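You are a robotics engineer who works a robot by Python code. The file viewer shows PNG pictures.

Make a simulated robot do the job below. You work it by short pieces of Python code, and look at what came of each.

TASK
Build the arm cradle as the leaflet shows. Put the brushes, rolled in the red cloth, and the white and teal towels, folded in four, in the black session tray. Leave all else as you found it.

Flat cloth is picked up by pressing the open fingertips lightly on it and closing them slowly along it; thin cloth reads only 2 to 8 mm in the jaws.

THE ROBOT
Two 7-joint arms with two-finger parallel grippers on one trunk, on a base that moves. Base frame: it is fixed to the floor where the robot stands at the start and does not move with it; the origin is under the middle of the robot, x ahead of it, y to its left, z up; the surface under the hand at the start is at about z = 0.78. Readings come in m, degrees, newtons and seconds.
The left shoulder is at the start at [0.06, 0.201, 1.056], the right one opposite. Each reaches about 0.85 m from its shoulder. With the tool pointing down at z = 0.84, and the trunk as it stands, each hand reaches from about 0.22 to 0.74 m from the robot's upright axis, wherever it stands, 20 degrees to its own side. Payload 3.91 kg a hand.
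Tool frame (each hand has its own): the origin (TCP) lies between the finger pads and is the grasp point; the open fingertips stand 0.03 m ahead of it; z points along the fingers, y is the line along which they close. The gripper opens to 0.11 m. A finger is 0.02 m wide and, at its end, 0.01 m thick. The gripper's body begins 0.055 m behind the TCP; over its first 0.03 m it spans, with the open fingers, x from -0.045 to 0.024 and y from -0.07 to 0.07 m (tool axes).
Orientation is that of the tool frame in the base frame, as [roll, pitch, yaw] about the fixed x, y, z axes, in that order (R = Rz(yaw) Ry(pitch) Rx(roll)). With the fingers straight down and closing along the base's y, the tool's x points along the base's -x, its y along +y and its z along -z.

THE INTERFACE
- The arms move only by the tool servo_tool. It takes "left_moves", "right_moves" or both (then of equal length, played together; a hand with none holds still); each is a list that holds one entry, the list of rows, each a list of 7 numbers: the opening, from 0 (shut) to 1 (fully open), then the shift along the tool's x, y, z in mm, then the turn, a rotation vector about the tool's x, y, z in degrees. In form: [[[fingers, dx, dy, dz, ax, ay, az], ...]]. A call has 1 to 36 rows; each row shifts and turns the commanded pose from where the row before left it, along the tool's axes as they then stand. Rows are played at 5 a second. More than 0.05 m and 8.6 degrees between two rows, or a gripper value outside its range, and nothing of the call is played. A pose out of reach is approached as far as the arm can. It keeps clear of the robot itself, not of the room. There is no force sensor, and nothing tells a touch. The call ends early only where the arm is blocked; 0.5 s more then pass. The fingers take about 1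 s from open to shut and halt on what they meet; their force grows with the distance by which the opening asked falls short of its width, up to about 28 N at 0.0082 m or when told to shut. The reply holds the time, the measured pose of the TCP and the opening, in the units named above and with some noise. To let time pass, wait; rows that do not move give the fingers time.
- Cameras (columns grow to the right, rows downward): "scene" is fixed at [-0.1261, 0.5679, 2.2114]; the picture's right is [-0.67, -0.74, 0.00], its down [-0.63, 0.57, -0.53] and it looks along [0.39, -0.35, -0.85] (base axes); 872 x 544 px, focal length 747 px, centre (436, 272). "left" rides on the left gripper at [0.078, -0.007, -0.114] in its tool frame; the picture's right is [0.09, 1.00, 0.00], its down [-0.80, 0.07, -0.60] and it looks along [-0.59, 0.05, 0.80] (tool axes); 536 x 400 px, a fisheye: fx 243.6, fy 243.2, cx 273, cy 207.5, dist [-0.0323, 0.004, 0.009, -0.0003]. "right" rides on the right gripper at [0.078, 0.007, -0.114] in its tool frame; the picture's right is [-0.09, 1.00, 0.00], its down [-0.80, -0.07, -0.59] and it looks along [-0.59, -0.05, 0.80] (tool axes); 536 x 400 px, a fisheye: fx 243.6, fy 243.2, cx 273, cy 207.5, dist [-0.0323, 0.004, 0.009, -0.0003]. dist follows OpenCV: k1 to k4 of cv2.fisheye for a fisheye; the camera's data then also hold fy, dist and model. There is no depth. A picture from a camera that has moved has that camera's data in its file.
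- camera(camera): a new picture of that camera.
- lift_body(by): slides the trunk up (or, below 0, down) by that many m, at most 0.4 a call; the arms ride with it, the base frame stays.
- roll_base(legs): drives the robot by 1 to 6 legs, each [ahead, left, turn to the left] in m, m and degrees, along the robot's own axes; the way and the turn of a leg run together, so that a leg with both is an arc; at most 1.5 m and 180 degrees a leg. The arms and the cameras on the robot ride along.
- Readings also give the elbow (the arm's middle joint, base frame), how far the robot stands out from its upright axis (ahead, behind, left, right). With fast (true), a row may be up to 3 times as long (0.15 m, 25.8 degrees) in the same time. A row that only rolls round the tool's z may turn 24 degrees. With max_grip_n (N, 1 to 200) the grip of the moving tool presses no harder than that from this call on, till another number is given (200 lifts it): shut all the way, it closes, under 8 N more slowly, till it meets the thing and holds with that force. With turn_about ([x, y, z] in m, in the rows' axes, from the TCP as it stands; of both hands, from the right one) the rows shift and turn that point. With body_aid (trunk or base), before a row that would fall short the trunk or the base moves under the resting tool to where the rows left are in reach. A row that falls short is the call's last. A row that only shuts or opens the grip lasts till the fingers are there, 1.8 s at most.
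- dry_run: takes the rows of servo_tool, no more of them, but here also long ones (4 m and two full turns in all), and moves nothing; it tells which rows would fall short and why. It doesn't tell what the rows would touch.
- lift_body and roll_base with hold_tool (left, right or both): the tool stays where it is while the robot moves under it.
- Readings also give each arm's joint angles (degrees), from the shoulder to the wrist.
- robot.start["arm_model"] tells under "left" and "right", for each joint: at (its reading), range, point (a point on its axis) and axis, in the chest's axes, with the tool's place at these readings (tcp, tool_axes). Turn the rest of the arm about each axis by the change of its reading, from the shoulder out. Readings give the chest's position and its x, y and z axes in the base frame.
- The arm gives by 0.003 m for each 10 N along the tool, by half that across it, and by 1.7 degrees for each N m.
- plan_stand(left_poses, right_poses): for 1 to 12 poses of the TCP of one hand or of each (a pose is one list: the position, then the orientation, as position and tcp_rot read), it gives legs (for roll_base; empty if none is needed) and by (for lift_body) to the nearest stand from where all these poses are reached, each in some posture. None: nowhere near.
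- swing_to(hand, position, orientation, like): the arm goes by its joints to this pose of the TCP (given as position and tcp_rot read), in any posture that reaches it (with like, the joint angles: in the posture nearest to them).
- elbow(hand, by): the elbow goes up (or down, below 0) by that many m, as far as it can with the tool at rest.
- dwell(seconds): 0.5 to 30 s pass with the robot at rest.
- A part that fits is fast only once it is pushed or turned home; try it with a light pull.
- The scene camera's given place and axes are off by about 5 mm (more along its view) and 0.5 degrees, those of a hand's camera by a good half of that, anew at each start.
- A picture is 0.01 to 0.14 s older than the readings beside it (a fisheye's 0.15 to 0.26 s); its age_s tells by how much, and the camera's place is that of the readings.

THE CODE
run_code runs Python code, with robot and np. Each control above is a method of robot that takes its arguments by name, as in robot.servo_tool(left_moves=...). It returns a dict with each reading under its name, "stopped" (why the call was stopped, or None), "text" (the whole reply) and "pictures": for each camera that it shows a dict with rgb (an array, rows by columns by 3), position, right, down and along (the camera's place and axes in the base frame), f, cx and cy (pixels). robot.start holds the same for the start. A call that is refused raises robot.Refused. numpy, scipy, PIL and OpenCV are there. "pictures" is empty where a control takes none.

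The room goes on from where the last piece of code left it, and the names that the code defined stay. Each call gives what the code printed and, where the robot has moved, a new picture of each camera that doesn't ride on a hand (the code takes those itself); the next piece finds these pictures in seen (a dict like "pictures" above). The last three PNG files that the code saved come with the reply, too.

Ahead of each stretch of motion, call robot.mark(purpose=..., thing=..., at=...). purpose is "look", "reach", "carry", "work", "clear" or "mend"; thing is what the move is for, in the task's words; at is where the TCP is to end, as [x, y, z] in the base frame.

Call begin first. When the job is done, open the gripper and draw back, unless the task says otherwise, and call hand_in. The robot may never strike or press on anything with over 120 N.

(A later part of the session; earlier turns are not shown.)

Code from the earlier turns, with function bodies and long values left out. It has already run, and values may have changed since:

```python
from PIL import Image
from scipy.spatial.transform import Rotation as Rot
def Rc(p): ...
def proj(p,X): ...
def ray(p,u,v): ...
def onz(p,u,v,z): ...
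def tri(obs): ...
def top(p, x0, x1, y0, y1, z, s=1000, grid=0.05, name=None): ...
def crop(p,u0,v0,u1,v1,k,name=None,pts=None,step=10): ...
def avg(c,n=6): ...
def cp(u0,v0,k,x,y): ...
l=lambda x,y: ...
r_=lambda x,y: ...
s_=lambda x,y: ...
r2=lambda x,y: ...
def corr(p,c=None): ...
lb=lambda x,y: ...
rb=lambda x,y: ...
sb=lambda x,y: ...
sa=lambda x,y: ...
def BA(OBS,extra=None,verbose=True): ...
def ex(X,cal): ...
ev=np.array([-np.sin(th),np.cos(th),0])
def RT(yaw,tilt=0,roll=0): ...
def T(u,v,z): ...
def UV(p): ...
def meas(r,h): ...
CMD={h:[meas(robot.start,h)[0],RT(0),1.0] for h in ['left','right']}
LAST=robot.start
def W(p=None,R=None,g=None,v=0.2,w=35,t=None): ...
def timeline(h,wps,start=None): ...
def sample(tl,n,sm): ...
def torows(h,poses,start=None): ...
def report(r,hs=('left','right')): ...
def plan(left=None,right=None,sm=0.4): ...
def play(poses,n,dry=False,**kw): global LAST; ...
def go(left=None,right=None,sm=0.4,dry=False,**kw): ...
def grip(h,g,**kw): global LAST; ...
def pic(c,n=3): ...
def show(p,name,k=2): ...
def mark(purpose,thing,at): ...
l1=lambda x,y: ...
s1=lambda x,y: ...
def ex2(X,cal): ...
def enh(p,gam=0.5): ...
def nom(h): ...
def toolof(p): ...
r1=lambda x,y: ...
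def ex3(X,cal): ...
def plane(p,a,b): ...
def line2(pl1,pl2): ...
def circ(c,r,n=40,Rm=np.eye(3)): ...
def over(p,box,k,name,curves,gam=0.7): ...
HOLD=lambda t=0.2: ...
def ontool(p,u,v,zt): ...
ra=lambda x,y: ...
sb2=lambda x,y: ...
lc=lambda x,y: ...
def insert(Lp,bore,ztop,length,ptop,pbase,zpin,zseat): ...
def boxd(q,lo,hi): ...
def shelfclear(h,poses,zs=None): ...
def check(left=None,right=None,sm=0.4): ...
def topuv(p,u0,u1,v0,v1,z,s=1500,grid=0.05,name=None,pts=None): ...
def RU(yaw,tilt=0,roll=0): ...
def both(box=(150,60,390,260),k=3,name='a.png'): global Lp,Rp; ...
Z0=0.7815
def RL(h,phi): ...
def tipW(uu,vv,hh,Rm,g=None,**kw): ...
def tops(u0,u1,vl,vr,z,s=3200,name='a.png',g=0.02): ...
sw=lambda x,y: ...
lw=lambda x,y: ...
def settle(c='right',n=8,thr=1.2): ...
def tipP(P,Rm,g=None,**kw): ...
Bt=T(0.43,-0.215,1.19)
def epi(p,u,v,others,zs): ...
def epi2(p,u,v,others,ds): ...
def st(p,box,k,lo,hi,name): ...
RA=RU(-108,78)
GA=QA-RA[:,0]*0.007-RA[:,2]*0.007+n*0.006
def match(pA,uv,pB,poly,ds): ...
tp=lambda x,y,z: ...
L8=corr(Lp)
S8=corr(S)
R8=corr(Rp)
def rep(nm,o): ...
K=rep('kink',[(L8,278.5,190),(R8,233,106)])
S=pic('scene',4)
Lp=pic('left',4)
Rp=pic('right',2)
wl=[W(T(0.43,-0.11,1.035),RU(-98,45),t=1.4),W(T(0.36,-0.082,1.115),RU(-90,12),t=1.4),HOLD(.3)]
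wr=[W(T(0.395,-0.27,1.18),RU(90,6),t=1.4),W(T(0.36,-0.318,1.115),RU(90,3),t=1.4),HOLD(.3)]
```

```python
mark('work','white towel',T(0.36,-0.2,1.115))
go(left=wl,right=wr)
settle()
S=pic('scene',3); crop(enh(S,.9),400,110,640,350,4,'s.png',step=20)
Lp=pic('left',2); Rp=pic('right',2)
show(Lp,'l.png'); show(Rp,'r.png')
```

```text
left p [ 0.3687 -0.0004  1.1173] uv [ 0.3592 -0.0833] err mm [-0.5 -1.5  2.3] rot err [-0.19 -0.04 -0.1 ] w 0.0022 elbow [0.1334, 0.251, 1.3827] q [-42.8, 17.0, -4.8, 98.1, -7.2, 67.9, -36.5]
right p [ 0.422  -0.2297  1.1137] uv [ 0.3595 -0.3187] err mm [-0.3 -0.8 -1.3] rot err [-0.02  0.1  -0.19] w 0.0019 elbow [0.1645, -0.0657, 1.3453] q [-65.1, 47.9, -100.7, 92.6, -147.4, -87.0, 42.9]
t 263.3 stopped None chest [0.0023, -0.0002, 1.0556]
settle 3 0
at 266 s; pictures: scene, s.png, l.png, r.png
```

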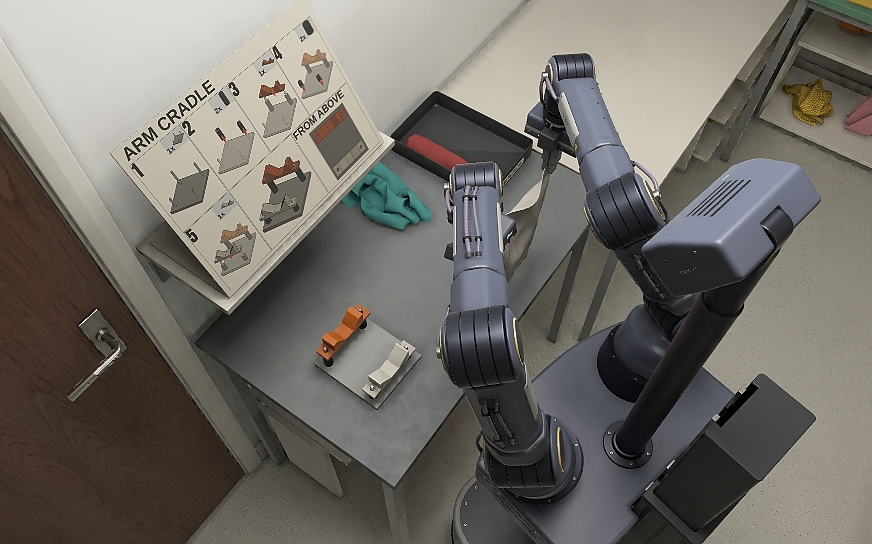

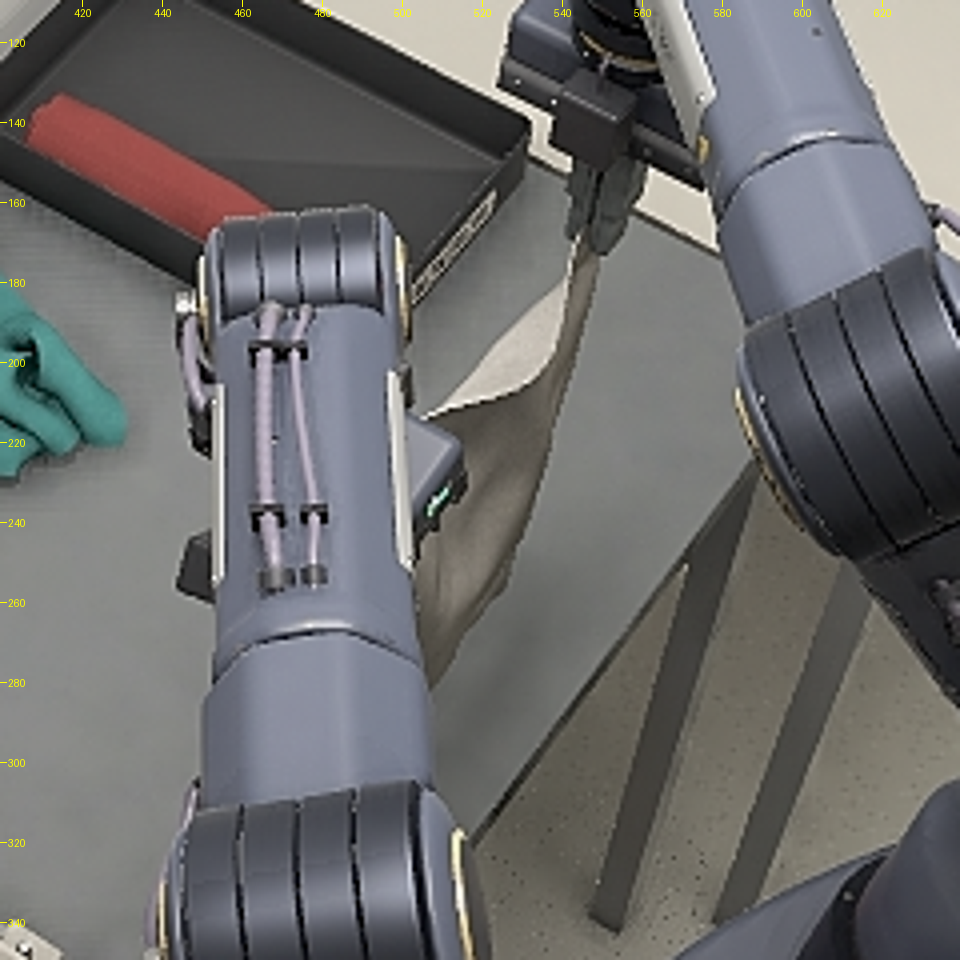

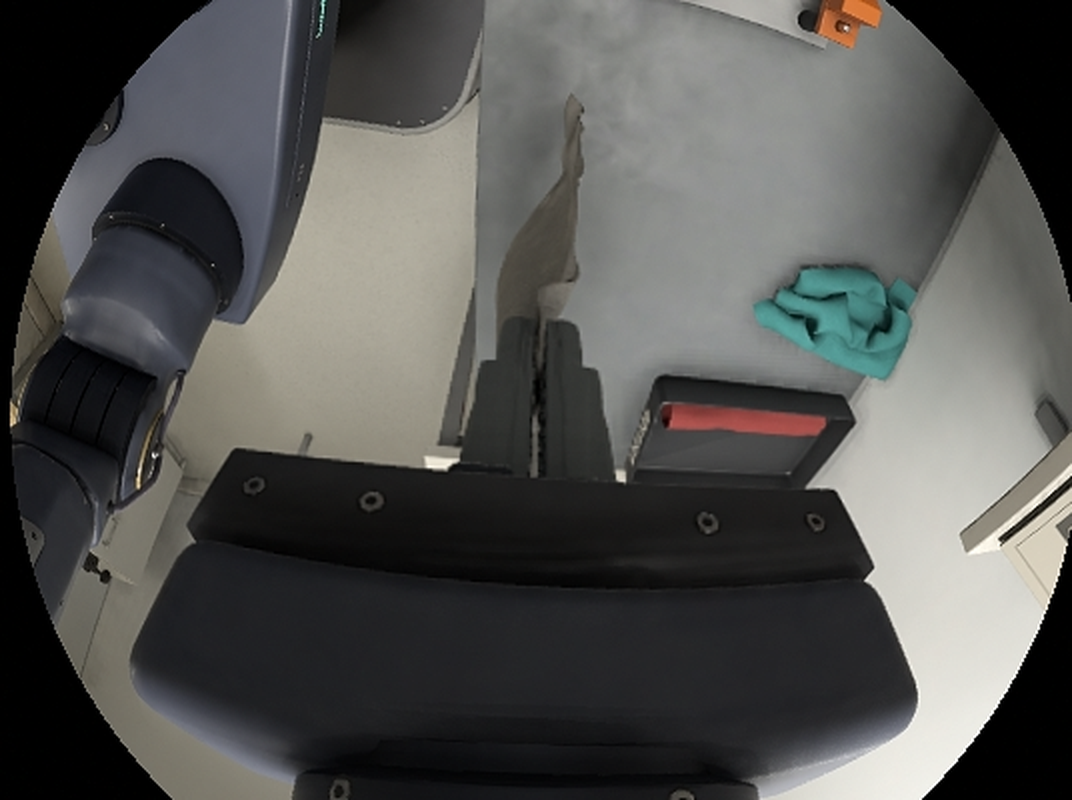

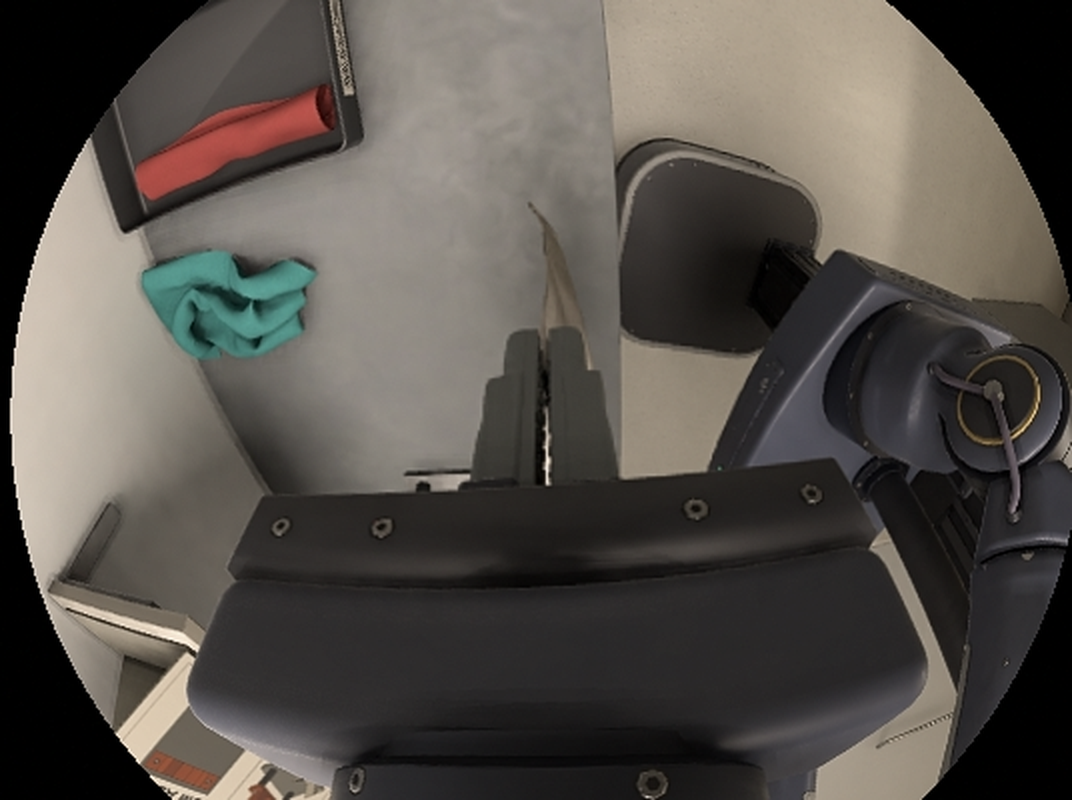

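```python
S9=corr(S);L9=corr(Lp);R9=corr(Rp)
def rep(nm,o):
    X,e=tri(o);print(nm,np.round(UV(X),4),[x.tolist() for x in e]); return X
rep('bottom right',[(R9,264.5,101.5),(S9,525,257)])
rep('bottom right',[(R9,264.5,101.5),(L9,288,137)])
pl=CMD['left'][0];pr=CMD['right'][0]
line=[pl+(pr-pl)*t+np.array([0,0,-0.006]) for t in np.linspace(0,1,11)]
crop(corr(enh(S,.8)),470,150,570,290,7,'s.png',pts=line)
crop(corr(enh(Lp,.7)),230,35,320,175,7,'l.png')
d=ray(L9,286.5,47)
for z in [0.80,0.82,0.84,0.86]:
    q=L9['position']+d*(z-L9['position'][2])/d[2];print('BL',np.round(UV(q),3),np.round(proj(S9,q),1),np.round(proj(R9,q),1))
d=ray(R9,264.5,101.5)
for z in [0.80,0.82,0.84,0.86]:
    q=R9['position']+d*(z-R9['position'][2])/d[2];print('BR',np.round(UV(q),3),np.round(proj(S9,q),1),np.round(proj(L9,q),1))
for uv in [(542,175),(538,197),(532,205),(520,209),(506,213)]:
    print(uv,[np.round(UV(onz(S9,*uv,z)),3).tolist() for z in (1.10,1.08,1.06)])
```

```text
bottom right [ 0.3698 -0.2993  0.7817] [[3.5, -1.3], [-2.8, -1.1]]
bottom right [ 0.3917 -0.284   0.7301] [[-6.1, 1.1], [-5.4, -0.4]]
BL [ 0.374 -0.06   0.8  ] [462.7 327.3] [278. 208.]
BL [ 0.373 -0.056  0.82 ] [462.4 324.3] [278.8 215. ]
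BL [ 0.372 -0.053  0.84 ] [462.2 321.3] [279.6 222.3]
BL [ 0.372 -0.049  0.86 ] [461.9 318.3] [280.5 230. ]
BR [ 0.375 -0.302  0.8  ] [521.6 249.5] [274.4 160.3]
BR [ 0.374 -0.307  0.82 ] [524.  243.3] [273.5 168. ]
BR [ 0.373 -0.312  0.84 ] [526.5 237.1] [272.6 176. ]
BR [ 0.372 -0.317  0.86 ] [529.  230.7] [271.7 184.4]
(542, 175) [[0.353, -0.283, 1.1], [0.36, -0.299, 1.08], [0.366, -0.314, 1.06]]
(538, 197) [[0.333, -0.233, 1.1], [0.339, -0.248, 1.08], [0.344, -0.262, 1.06]]
(532, 205) [[0.332, -0.211, 1.1], [0.338, -0.225, 1.08], [0.344, -0.239, 1.06]]
(520, 209) [[0.346, -0.19, 1.1], [0.352, -0.204, 1.08], [0.358, -0.217, 1.06]]
(506, 213) [[0.362, -0.167, 1.1], [0.368, -0.18, 1.08], [0.375, -0.194, 1.06]]
at 266 s; pictures: s.png, l.png
```

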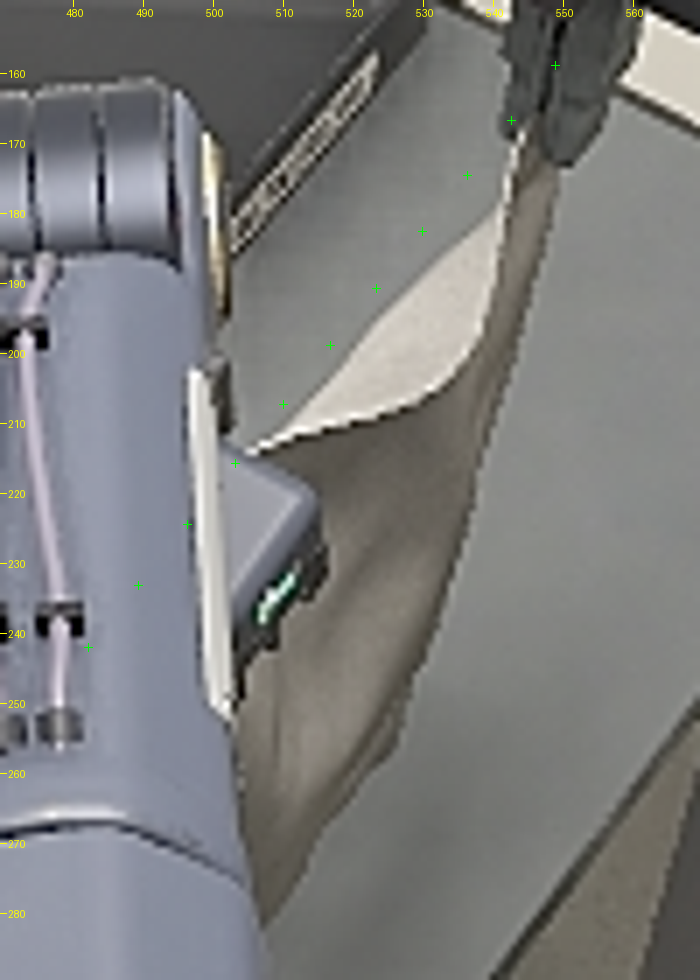

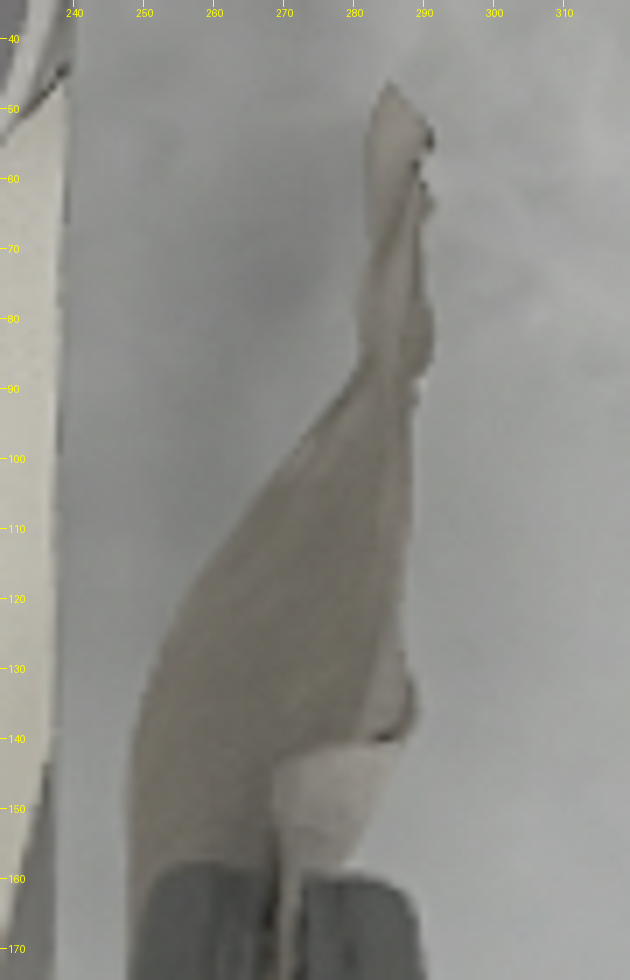

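```python
def RLt(h,phi,t): return Rot.from_rotvec(ev*np.radians(phi)).as_matrix()@RU(-90 if h=='left' else 90,t)
def pair(seq,vl,vr,tl,tr,du=(0,0),dz=(-0.0015,0.001)):
    wl=[];wr=[]
    for u,h,phi,g,t in seq:
        Rl=RLt('left',phi,tl);Rr=RLt('right',phi,tr)
        wl.append(W(T(u+du[0],vl,Z0+h+dz[0])-Rl[:,2]*0.005,Rl,g,t=t)); wr.append(W(T(u+du[1],vr,Z0+h+dz[1])-Rr[:,2]*0.005,Rr,g,t=t))
    return wl,wr
lay=[(0.385,0.272,0,None,0.9),(0.44,0.228,0,None,0.7),(0.50,0.19,-4,None,0.7),(0.53,0.112,-10,None,1.0)]
back=[(0.47,0.112,-20,None,0.7),(0.41,0.08,-32,None,0.7),(0.365,0.025,-42,None,0.9)]
wl,wr=pair(lay+back,-0.076,-0.323,10,3)
check(left=wl,right=wr)
```

```text
left shelf clearance min 0.055 at row 12; wrist reach max 0.456
right shelf clearance min 0.125 at row 12; wrist reach max 0.502
every row is in reach
at 266 s; pictures: scene
```

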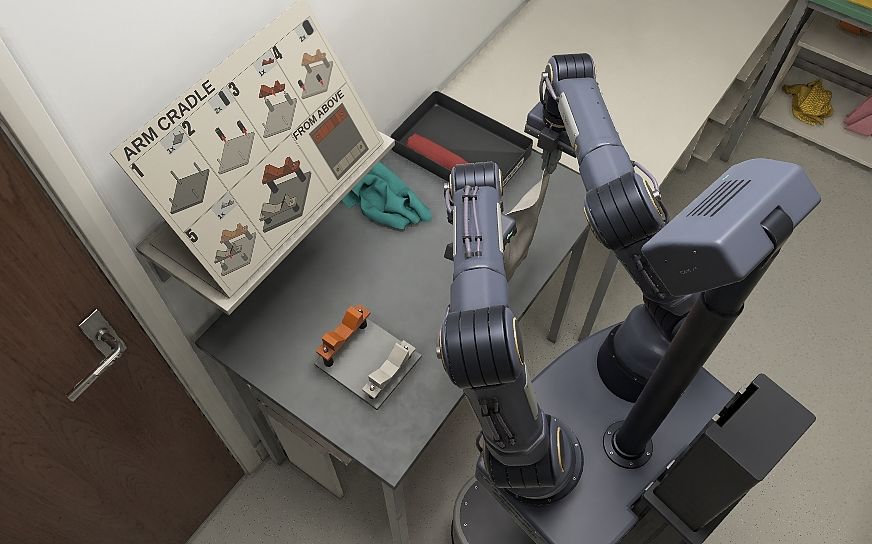

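```python
wl,wr=pair(lay,-0.076,-0.323,10,3)
mark('work','white towel',T(0.53,-0.2,0.9))
go(left=wl+[HOLD(.3)],right=wr+[HOLD(.3)])
S=pic('scene',3); crop(enh(S,.9),380,130,600,350,4,'s.png',step=20)
Lp=pic('left',2); Rp=pic('right',2)
tops(0.30,0.60,(-0.30,0.0),(-0.40,-0.10),Z0+0.002,s=2400,name='a.png')
Image.fromarray(np.hstack([Lp['rgb'],Rp['rgb']])).resize((1608,600),Image.BICUBIC).save('b.png')
```

```text
left p [0.5327 0.0447 0.898 ] uv [ 0.5291 -0.0763] err mm [ 0.2 -1.1  1.2] rot err [ 0.06 -0.04 -0.14] w 0.0022 elbow [0.2849, 0.1815, 1.3078] q [-24.8, 47.1, -10.3, 92.8, -14.0, 33.6, -50.6]
right p [ 0.5893 -0.1964  0.8989] uv [ 0.53   -0.3239] err mm [ 1.  -0.5 -0.5] rot err [ 0.02  0.12 -0.32] w 0.0019 elbow [0.3158, -0.0682, 1.237] q [-36.5, 69.0, -71.2, 80.6, -121.4, -60.0, 40.4]
t 270.0 stopped None chest [0.0012, -0.0001, 1.0559]
at 271 s; pictures: scene, s.png, a.png, b.png
```

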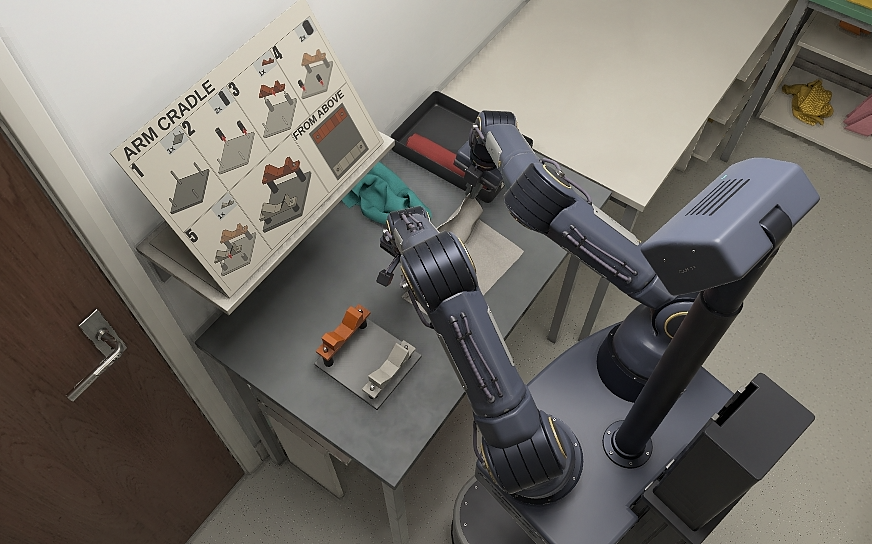

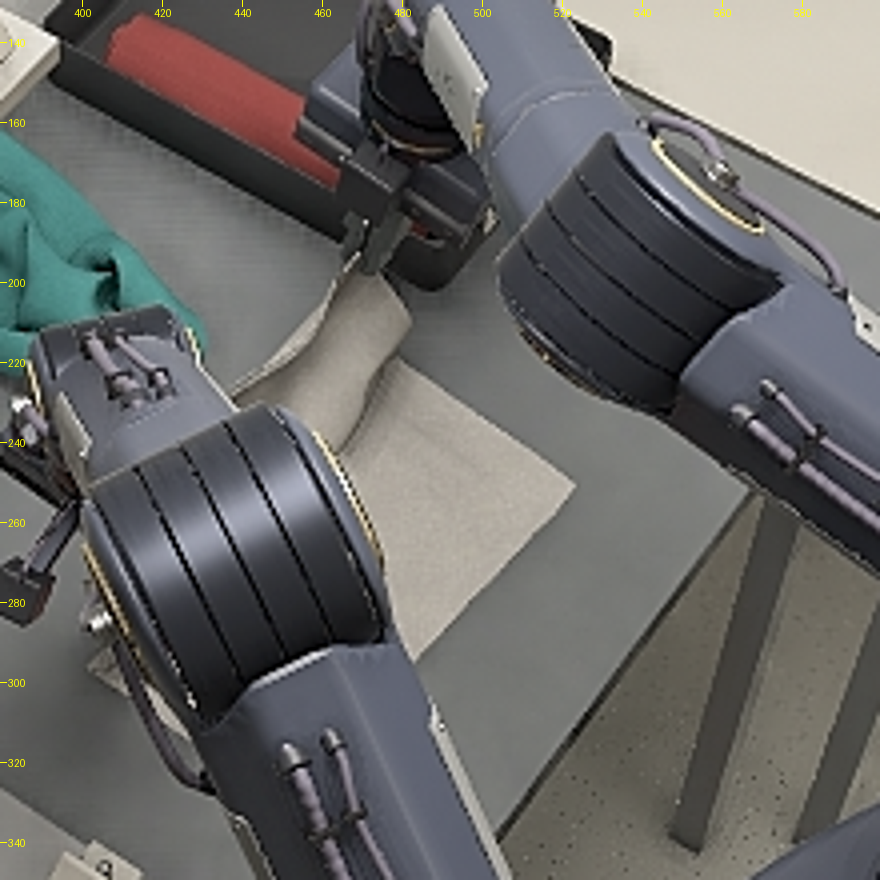

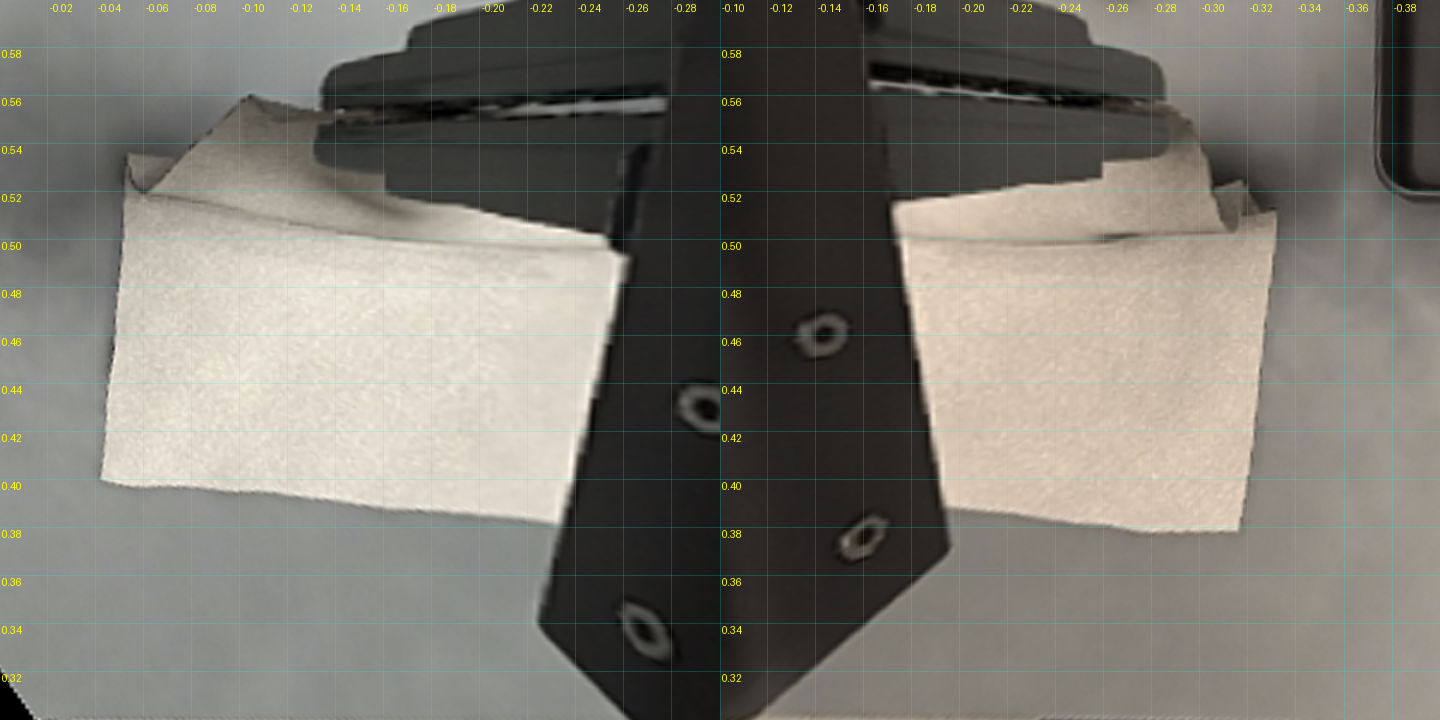

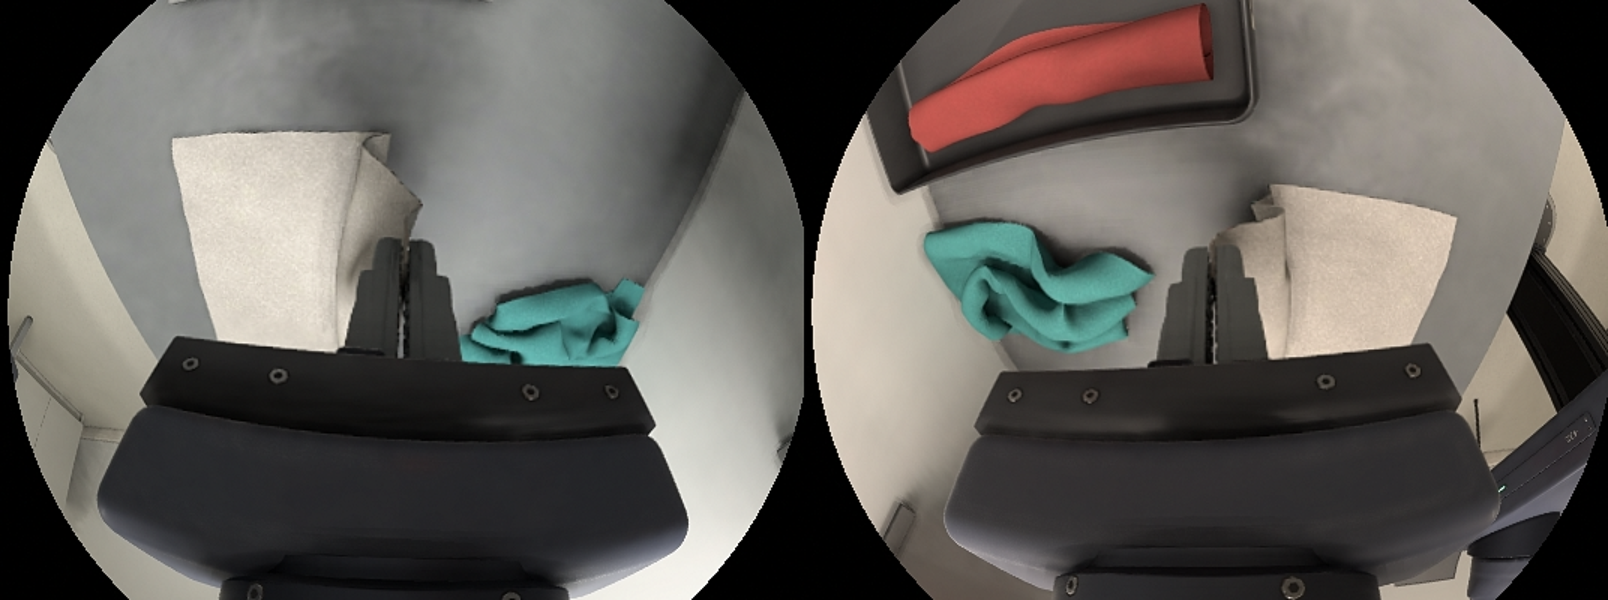

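```python
def pair2(seq,cl,cr,tl,tr,dz=(-0.0015,0.001)):
    wl=[];wr=[]
    for du,h,phi,g,t in seq:
        Rl=RLt('left',phi,tl);Rr=RLt('right',phi,tr)
        wl.append(W(T(cl[0]+du,cl[1],Z0+h+dz[0])-Rl[:,2]*0.005,Rl,g,t=t)); wr.append(W(T(cr[0]+du,cr[1],Z0+h+dz[1])-Rr[:,2]*0.005,Rr,g,t=t))
    return wl,wr
back=[(0.10,0.130,-18,None,0.6),(0.05,0.100,-30,None,0.6),(0.018,0.058,-38,None,0.6),(0.006,0.027,-42,None,0.6)]
cl=(0.399,-0.058);cr=(0.378,-0.308)
wl,wr=pair2(back,cl,cr,8,2)
check(left=wl,right=wr)
mark('work','white towel first fold',T(0.39,-0.18,0.81))
go(left=wl+[HOLD(.3)],right=wr+[HOLD(.3)])
S=pic('scene',3); topuv(S,0.30,0.60,-0.40,0.0,Z0+0.002,2400,0.02,'s.png')
Lp=pic('left',2); Rp=pic('right',2)
tops(0.30,0.60,(-0.30,0.0),(-0.40,-0.10),Z0+0.002,s=2400,name='a.png')
Image.fromarray(np.hstack([Lp['rgb'],Rp['rgb']])).resize((1608,600),Image.BICUBIC).save('b.png')
```

```text
left shelf clearance min 0.090 at row 0; wrist reach max 0.446
right shelf clearance min 0.148 at row 0; wrist reach max 0.491
every row is in reach
left p [0.4036 0.0329 0.8121] uv [ 0.4007 -0.0587] err mm [-0.7 -1.6  1.4] rot err [ 0.11  0.19 -0.05] w 0.0022 elbow [0.1204, -0.0946, 1.2123] q [-79.8, 82.3, -47.1, 129.0, 0.1, -25.6, -17.4]
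right p [ 0.4402 -0.214   0.8118] uv [ 0.3808 -0.3075] err mm [-0.   0.6 -1.4] rot err [ 0.01  0.02 -0.14] w 0.0019 elbow [0.3281, -0.094, 1.2345] q [-31.1, 67.1, -56.5, 131.6, -37.6, -59.5, -55.2]
t 274.6 stopped None chest [0.0016, -0.0005, 1.055]
at 275 s; pictures: scene, s.png, a.png, b.png
```

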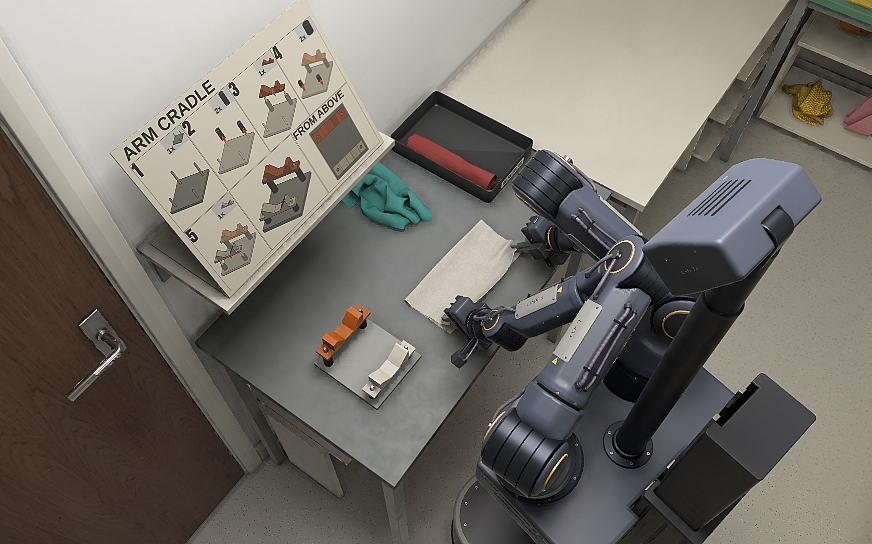

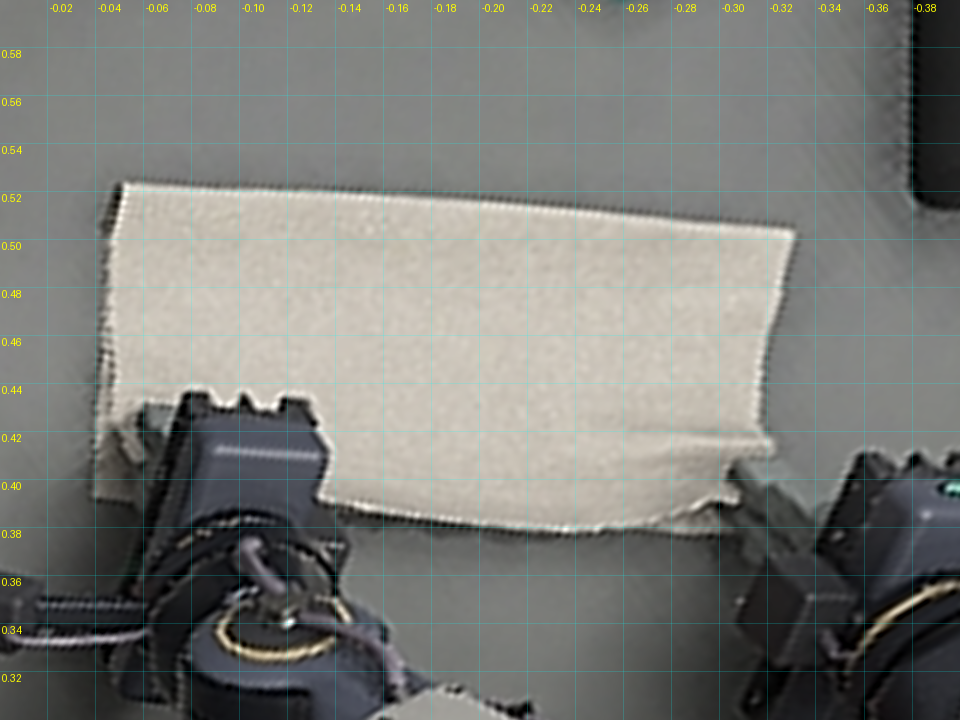

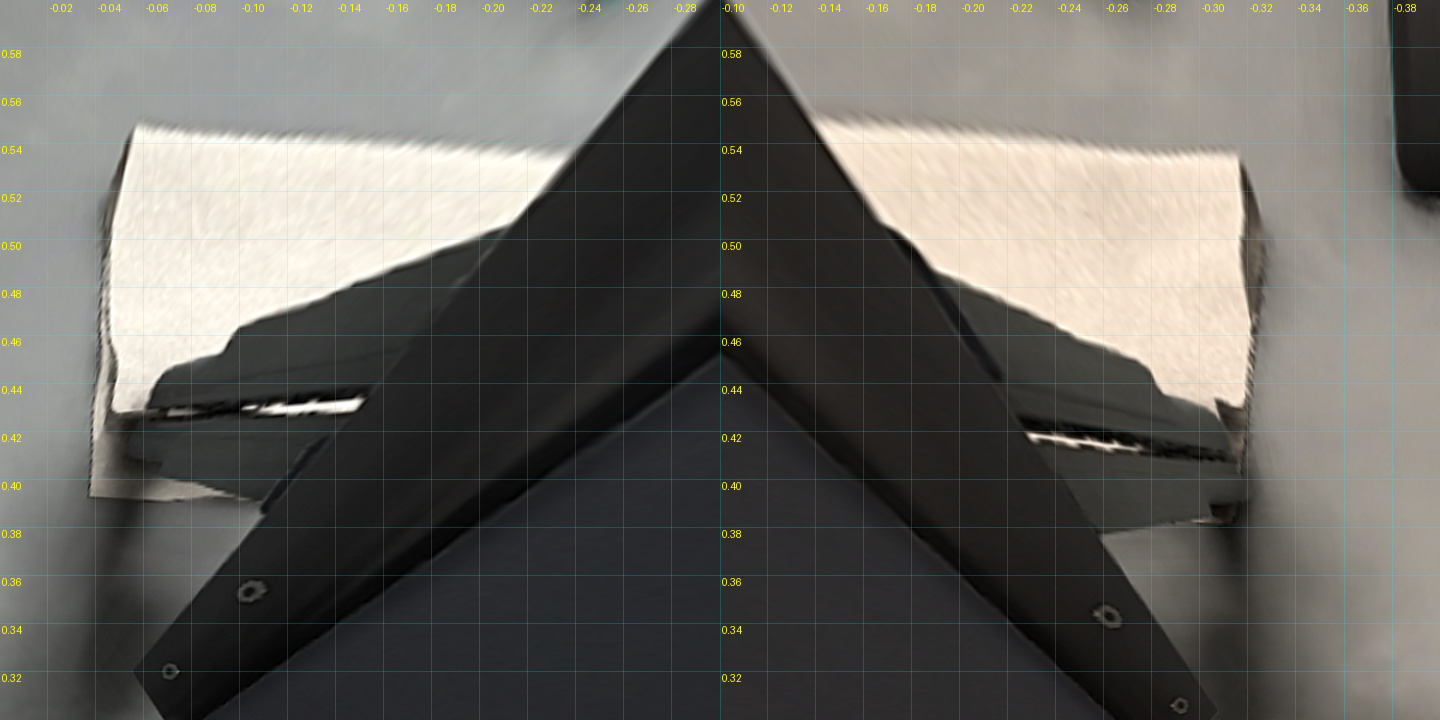

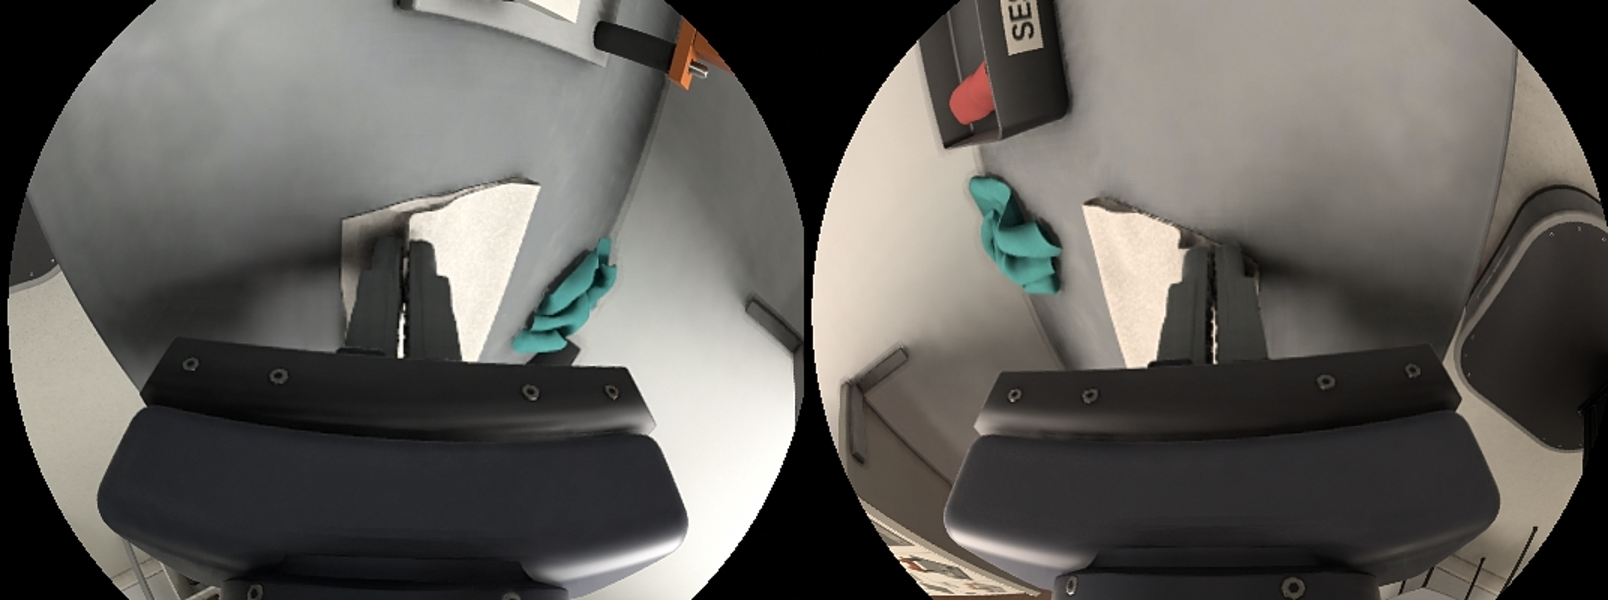

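```python
def rel(h,g=0.16):
    p,Rm,_=CMD[h]; yup=Rm[:,1]*np.sign(Rm[2,1])
    p1=p+yup*(g*0.11/2-0.001)
    return [W(p1,Rm,g,t=0.6),HOLD(.3),W(p1-Rm[:,2]*0.04+np.array([0,0,0.005]),Rm,t=0.6)]
RP=RU(-4)
PM=T(0.452,-0.182,0.8103)
wl=rel('left')+[W(T(0.38,-0.02,0.93),RU(-80,20),0.3,t=1.2),W(T(0.38,0.03,0.99),RU(-60,30),0.4,t=1.0),HOLD(1.0)]
wr=rel('right')+[W(T(0.40,-0.28,0.90),RU(55,0),0.3,t=1.4),W(PM+[0,0,0.075],RP,0.5,t=1.5),HOLD(.3)]
check(left=wl,right=wr)
```

```text
left shelf clearance min 0.171 at row 16; wrist reach max 0.297
right shelf clearance min 0.128 at row 25; wrist reach max 0.441
every row is in reach
at 275 s; pictures: scene
```

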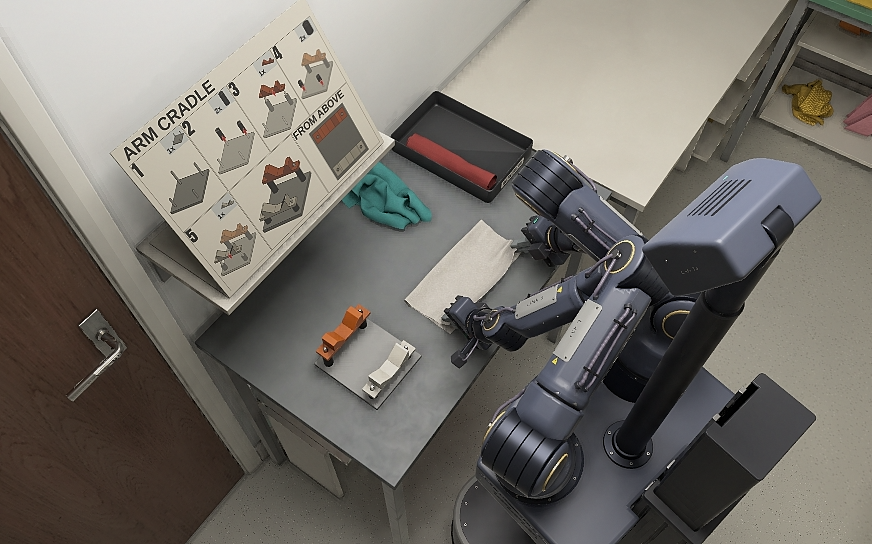

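```python
wl=rel('left')+[W(T(0.40,-0.02,0.93),RU(-80,15),0.3,t=1.2),W(T(0.46,0.03,1.0),RU(-55,25),0.4,t=1.2),HOLD(.8)]
check(left=wl,right=wr)
mark('reach','white towel middle for the second fold',PM)
go(left=wl,right=wr)
S=pic('scene',3)
Lp=pic('left',2); Rp=pic('right',2)
tops(0.33,0.60,(-0.36,-0.01),(-0.36,-0.01),Z0+0.004,s=2200,name='a.png')
Image.fromarray(np.hstack([Lp['rgb'],Rp['rgb']])).resize((1608,600),Image.BICUBIC).save('b.png')
```

```text
left shelf clearance min 0.095 at row 21; wrist reach max 0.343
right shelf clearance min 0.128 at row 25; wrist reach max 0.441
every row is in reach
left p [0.4406 0.1313 1.0013] uv [0.4588 0.0288] err mm [-0.9 -1.4  1.3] rot err [-0.07  0.06  0.06] w 0.0441 elbow [0.1353, 0.2832, 1.372] q [-21.1, 14.9, -12.3, 116.9, -4.4, 30.9, -32.2]
right p [ 0.4814 -0.0762  0.8841] uv [ 0.4519 -0.1825] err mm [ 0.  -0.5 -1.2] rot err [-0.1  -0.02  0.  ] w 0.055 elbow [0.2215, 0.0483, 1.2172] q [-60.7, 78.8, -76.7, 95.1, -118.9, -66.1, 145.2]
t 281.9 stopped None chest [0.002, 0.0001, 1.0556]
at 282 s; pictures: scene, a.png, b.png
```

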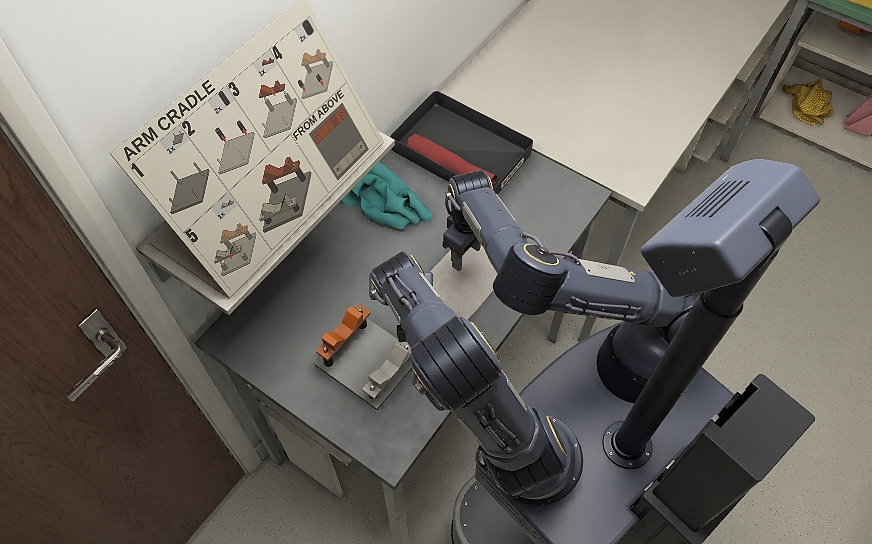

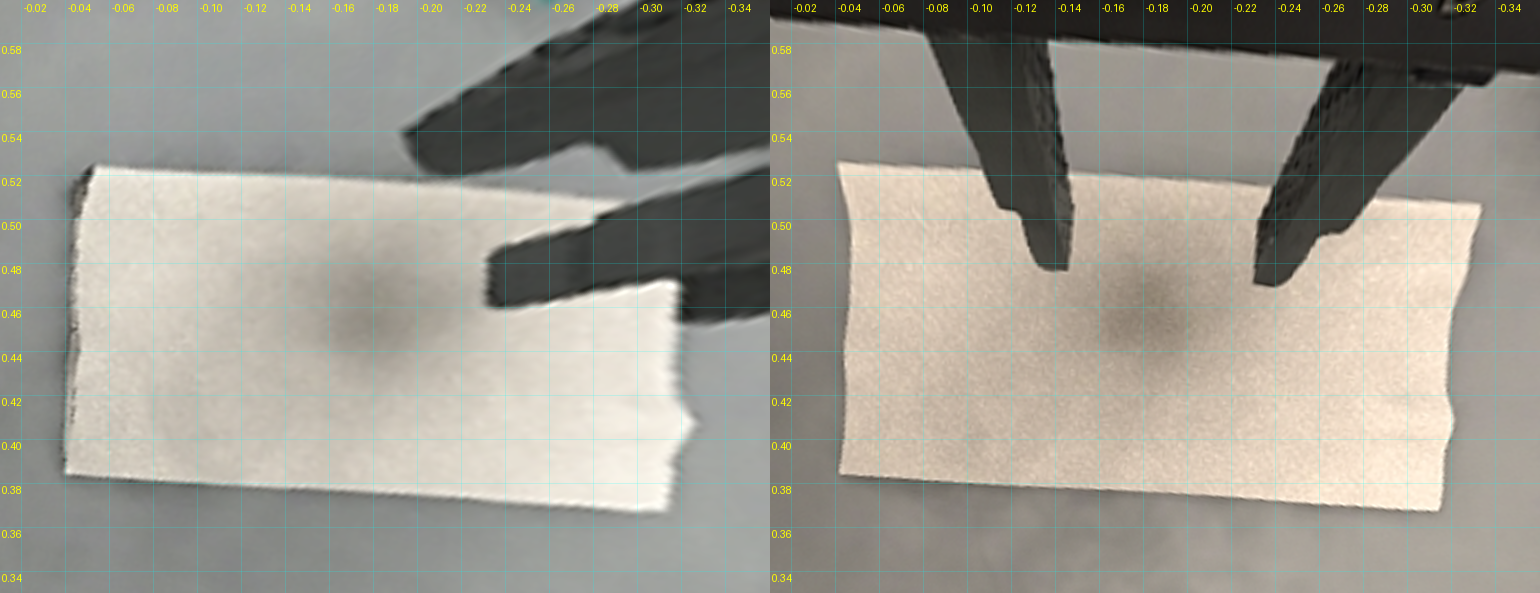

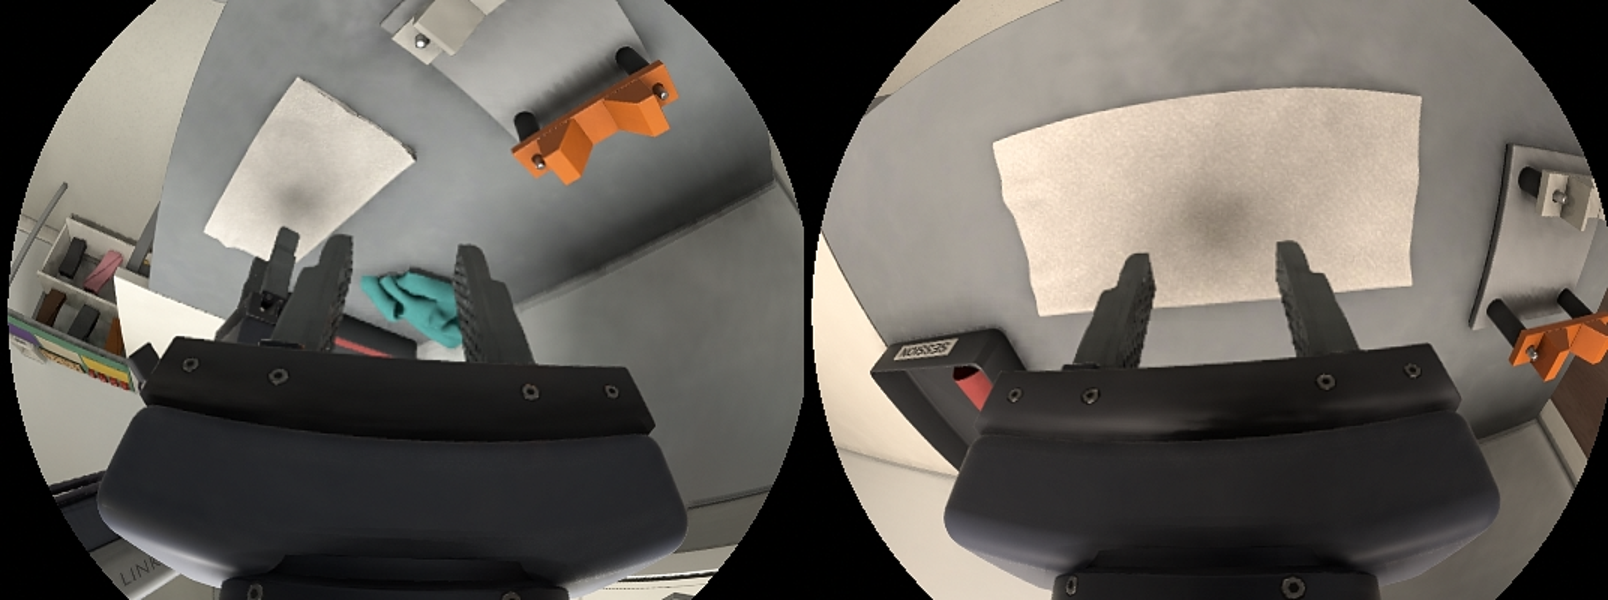

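```python
RP=RU(-3.6)
PM=T(0.449,-0.1825,0.8112)
wr=[W(PM+[0,0,0.012],RP,0.5,v=0.12),W(PM,RP,v=0.03),HOLD(.2),W(PM,RP,0.0,t=1.9),HOLD(.5)]
go(right=wr,sm=0.2,max_grip_n=15)
Lp=pic('left',2); Rp=pic('right',2)
crop(enh(Lp,.9),110,30,300,220,5,'l.png',step=20); show(Rp,'r.png')
```

```text
right p [ 0.4781 -0.0765  0.8134] uv [ 0.4486 -0.1821] err mm [-0.4  0.3  2.2] rot err [-0.12  0.08  0.2 ] w 0.0111 elbow [0.2468, 0.0519, 1.1811] q [-56.7, 84.7, -69.9, 95.6, -112.4, -58.4, 141.5]
t 287.7 stopped None chest [0.0017, 0.0002, 1.0557]
at 288 s; pictures: scene, l.png, r.png
```

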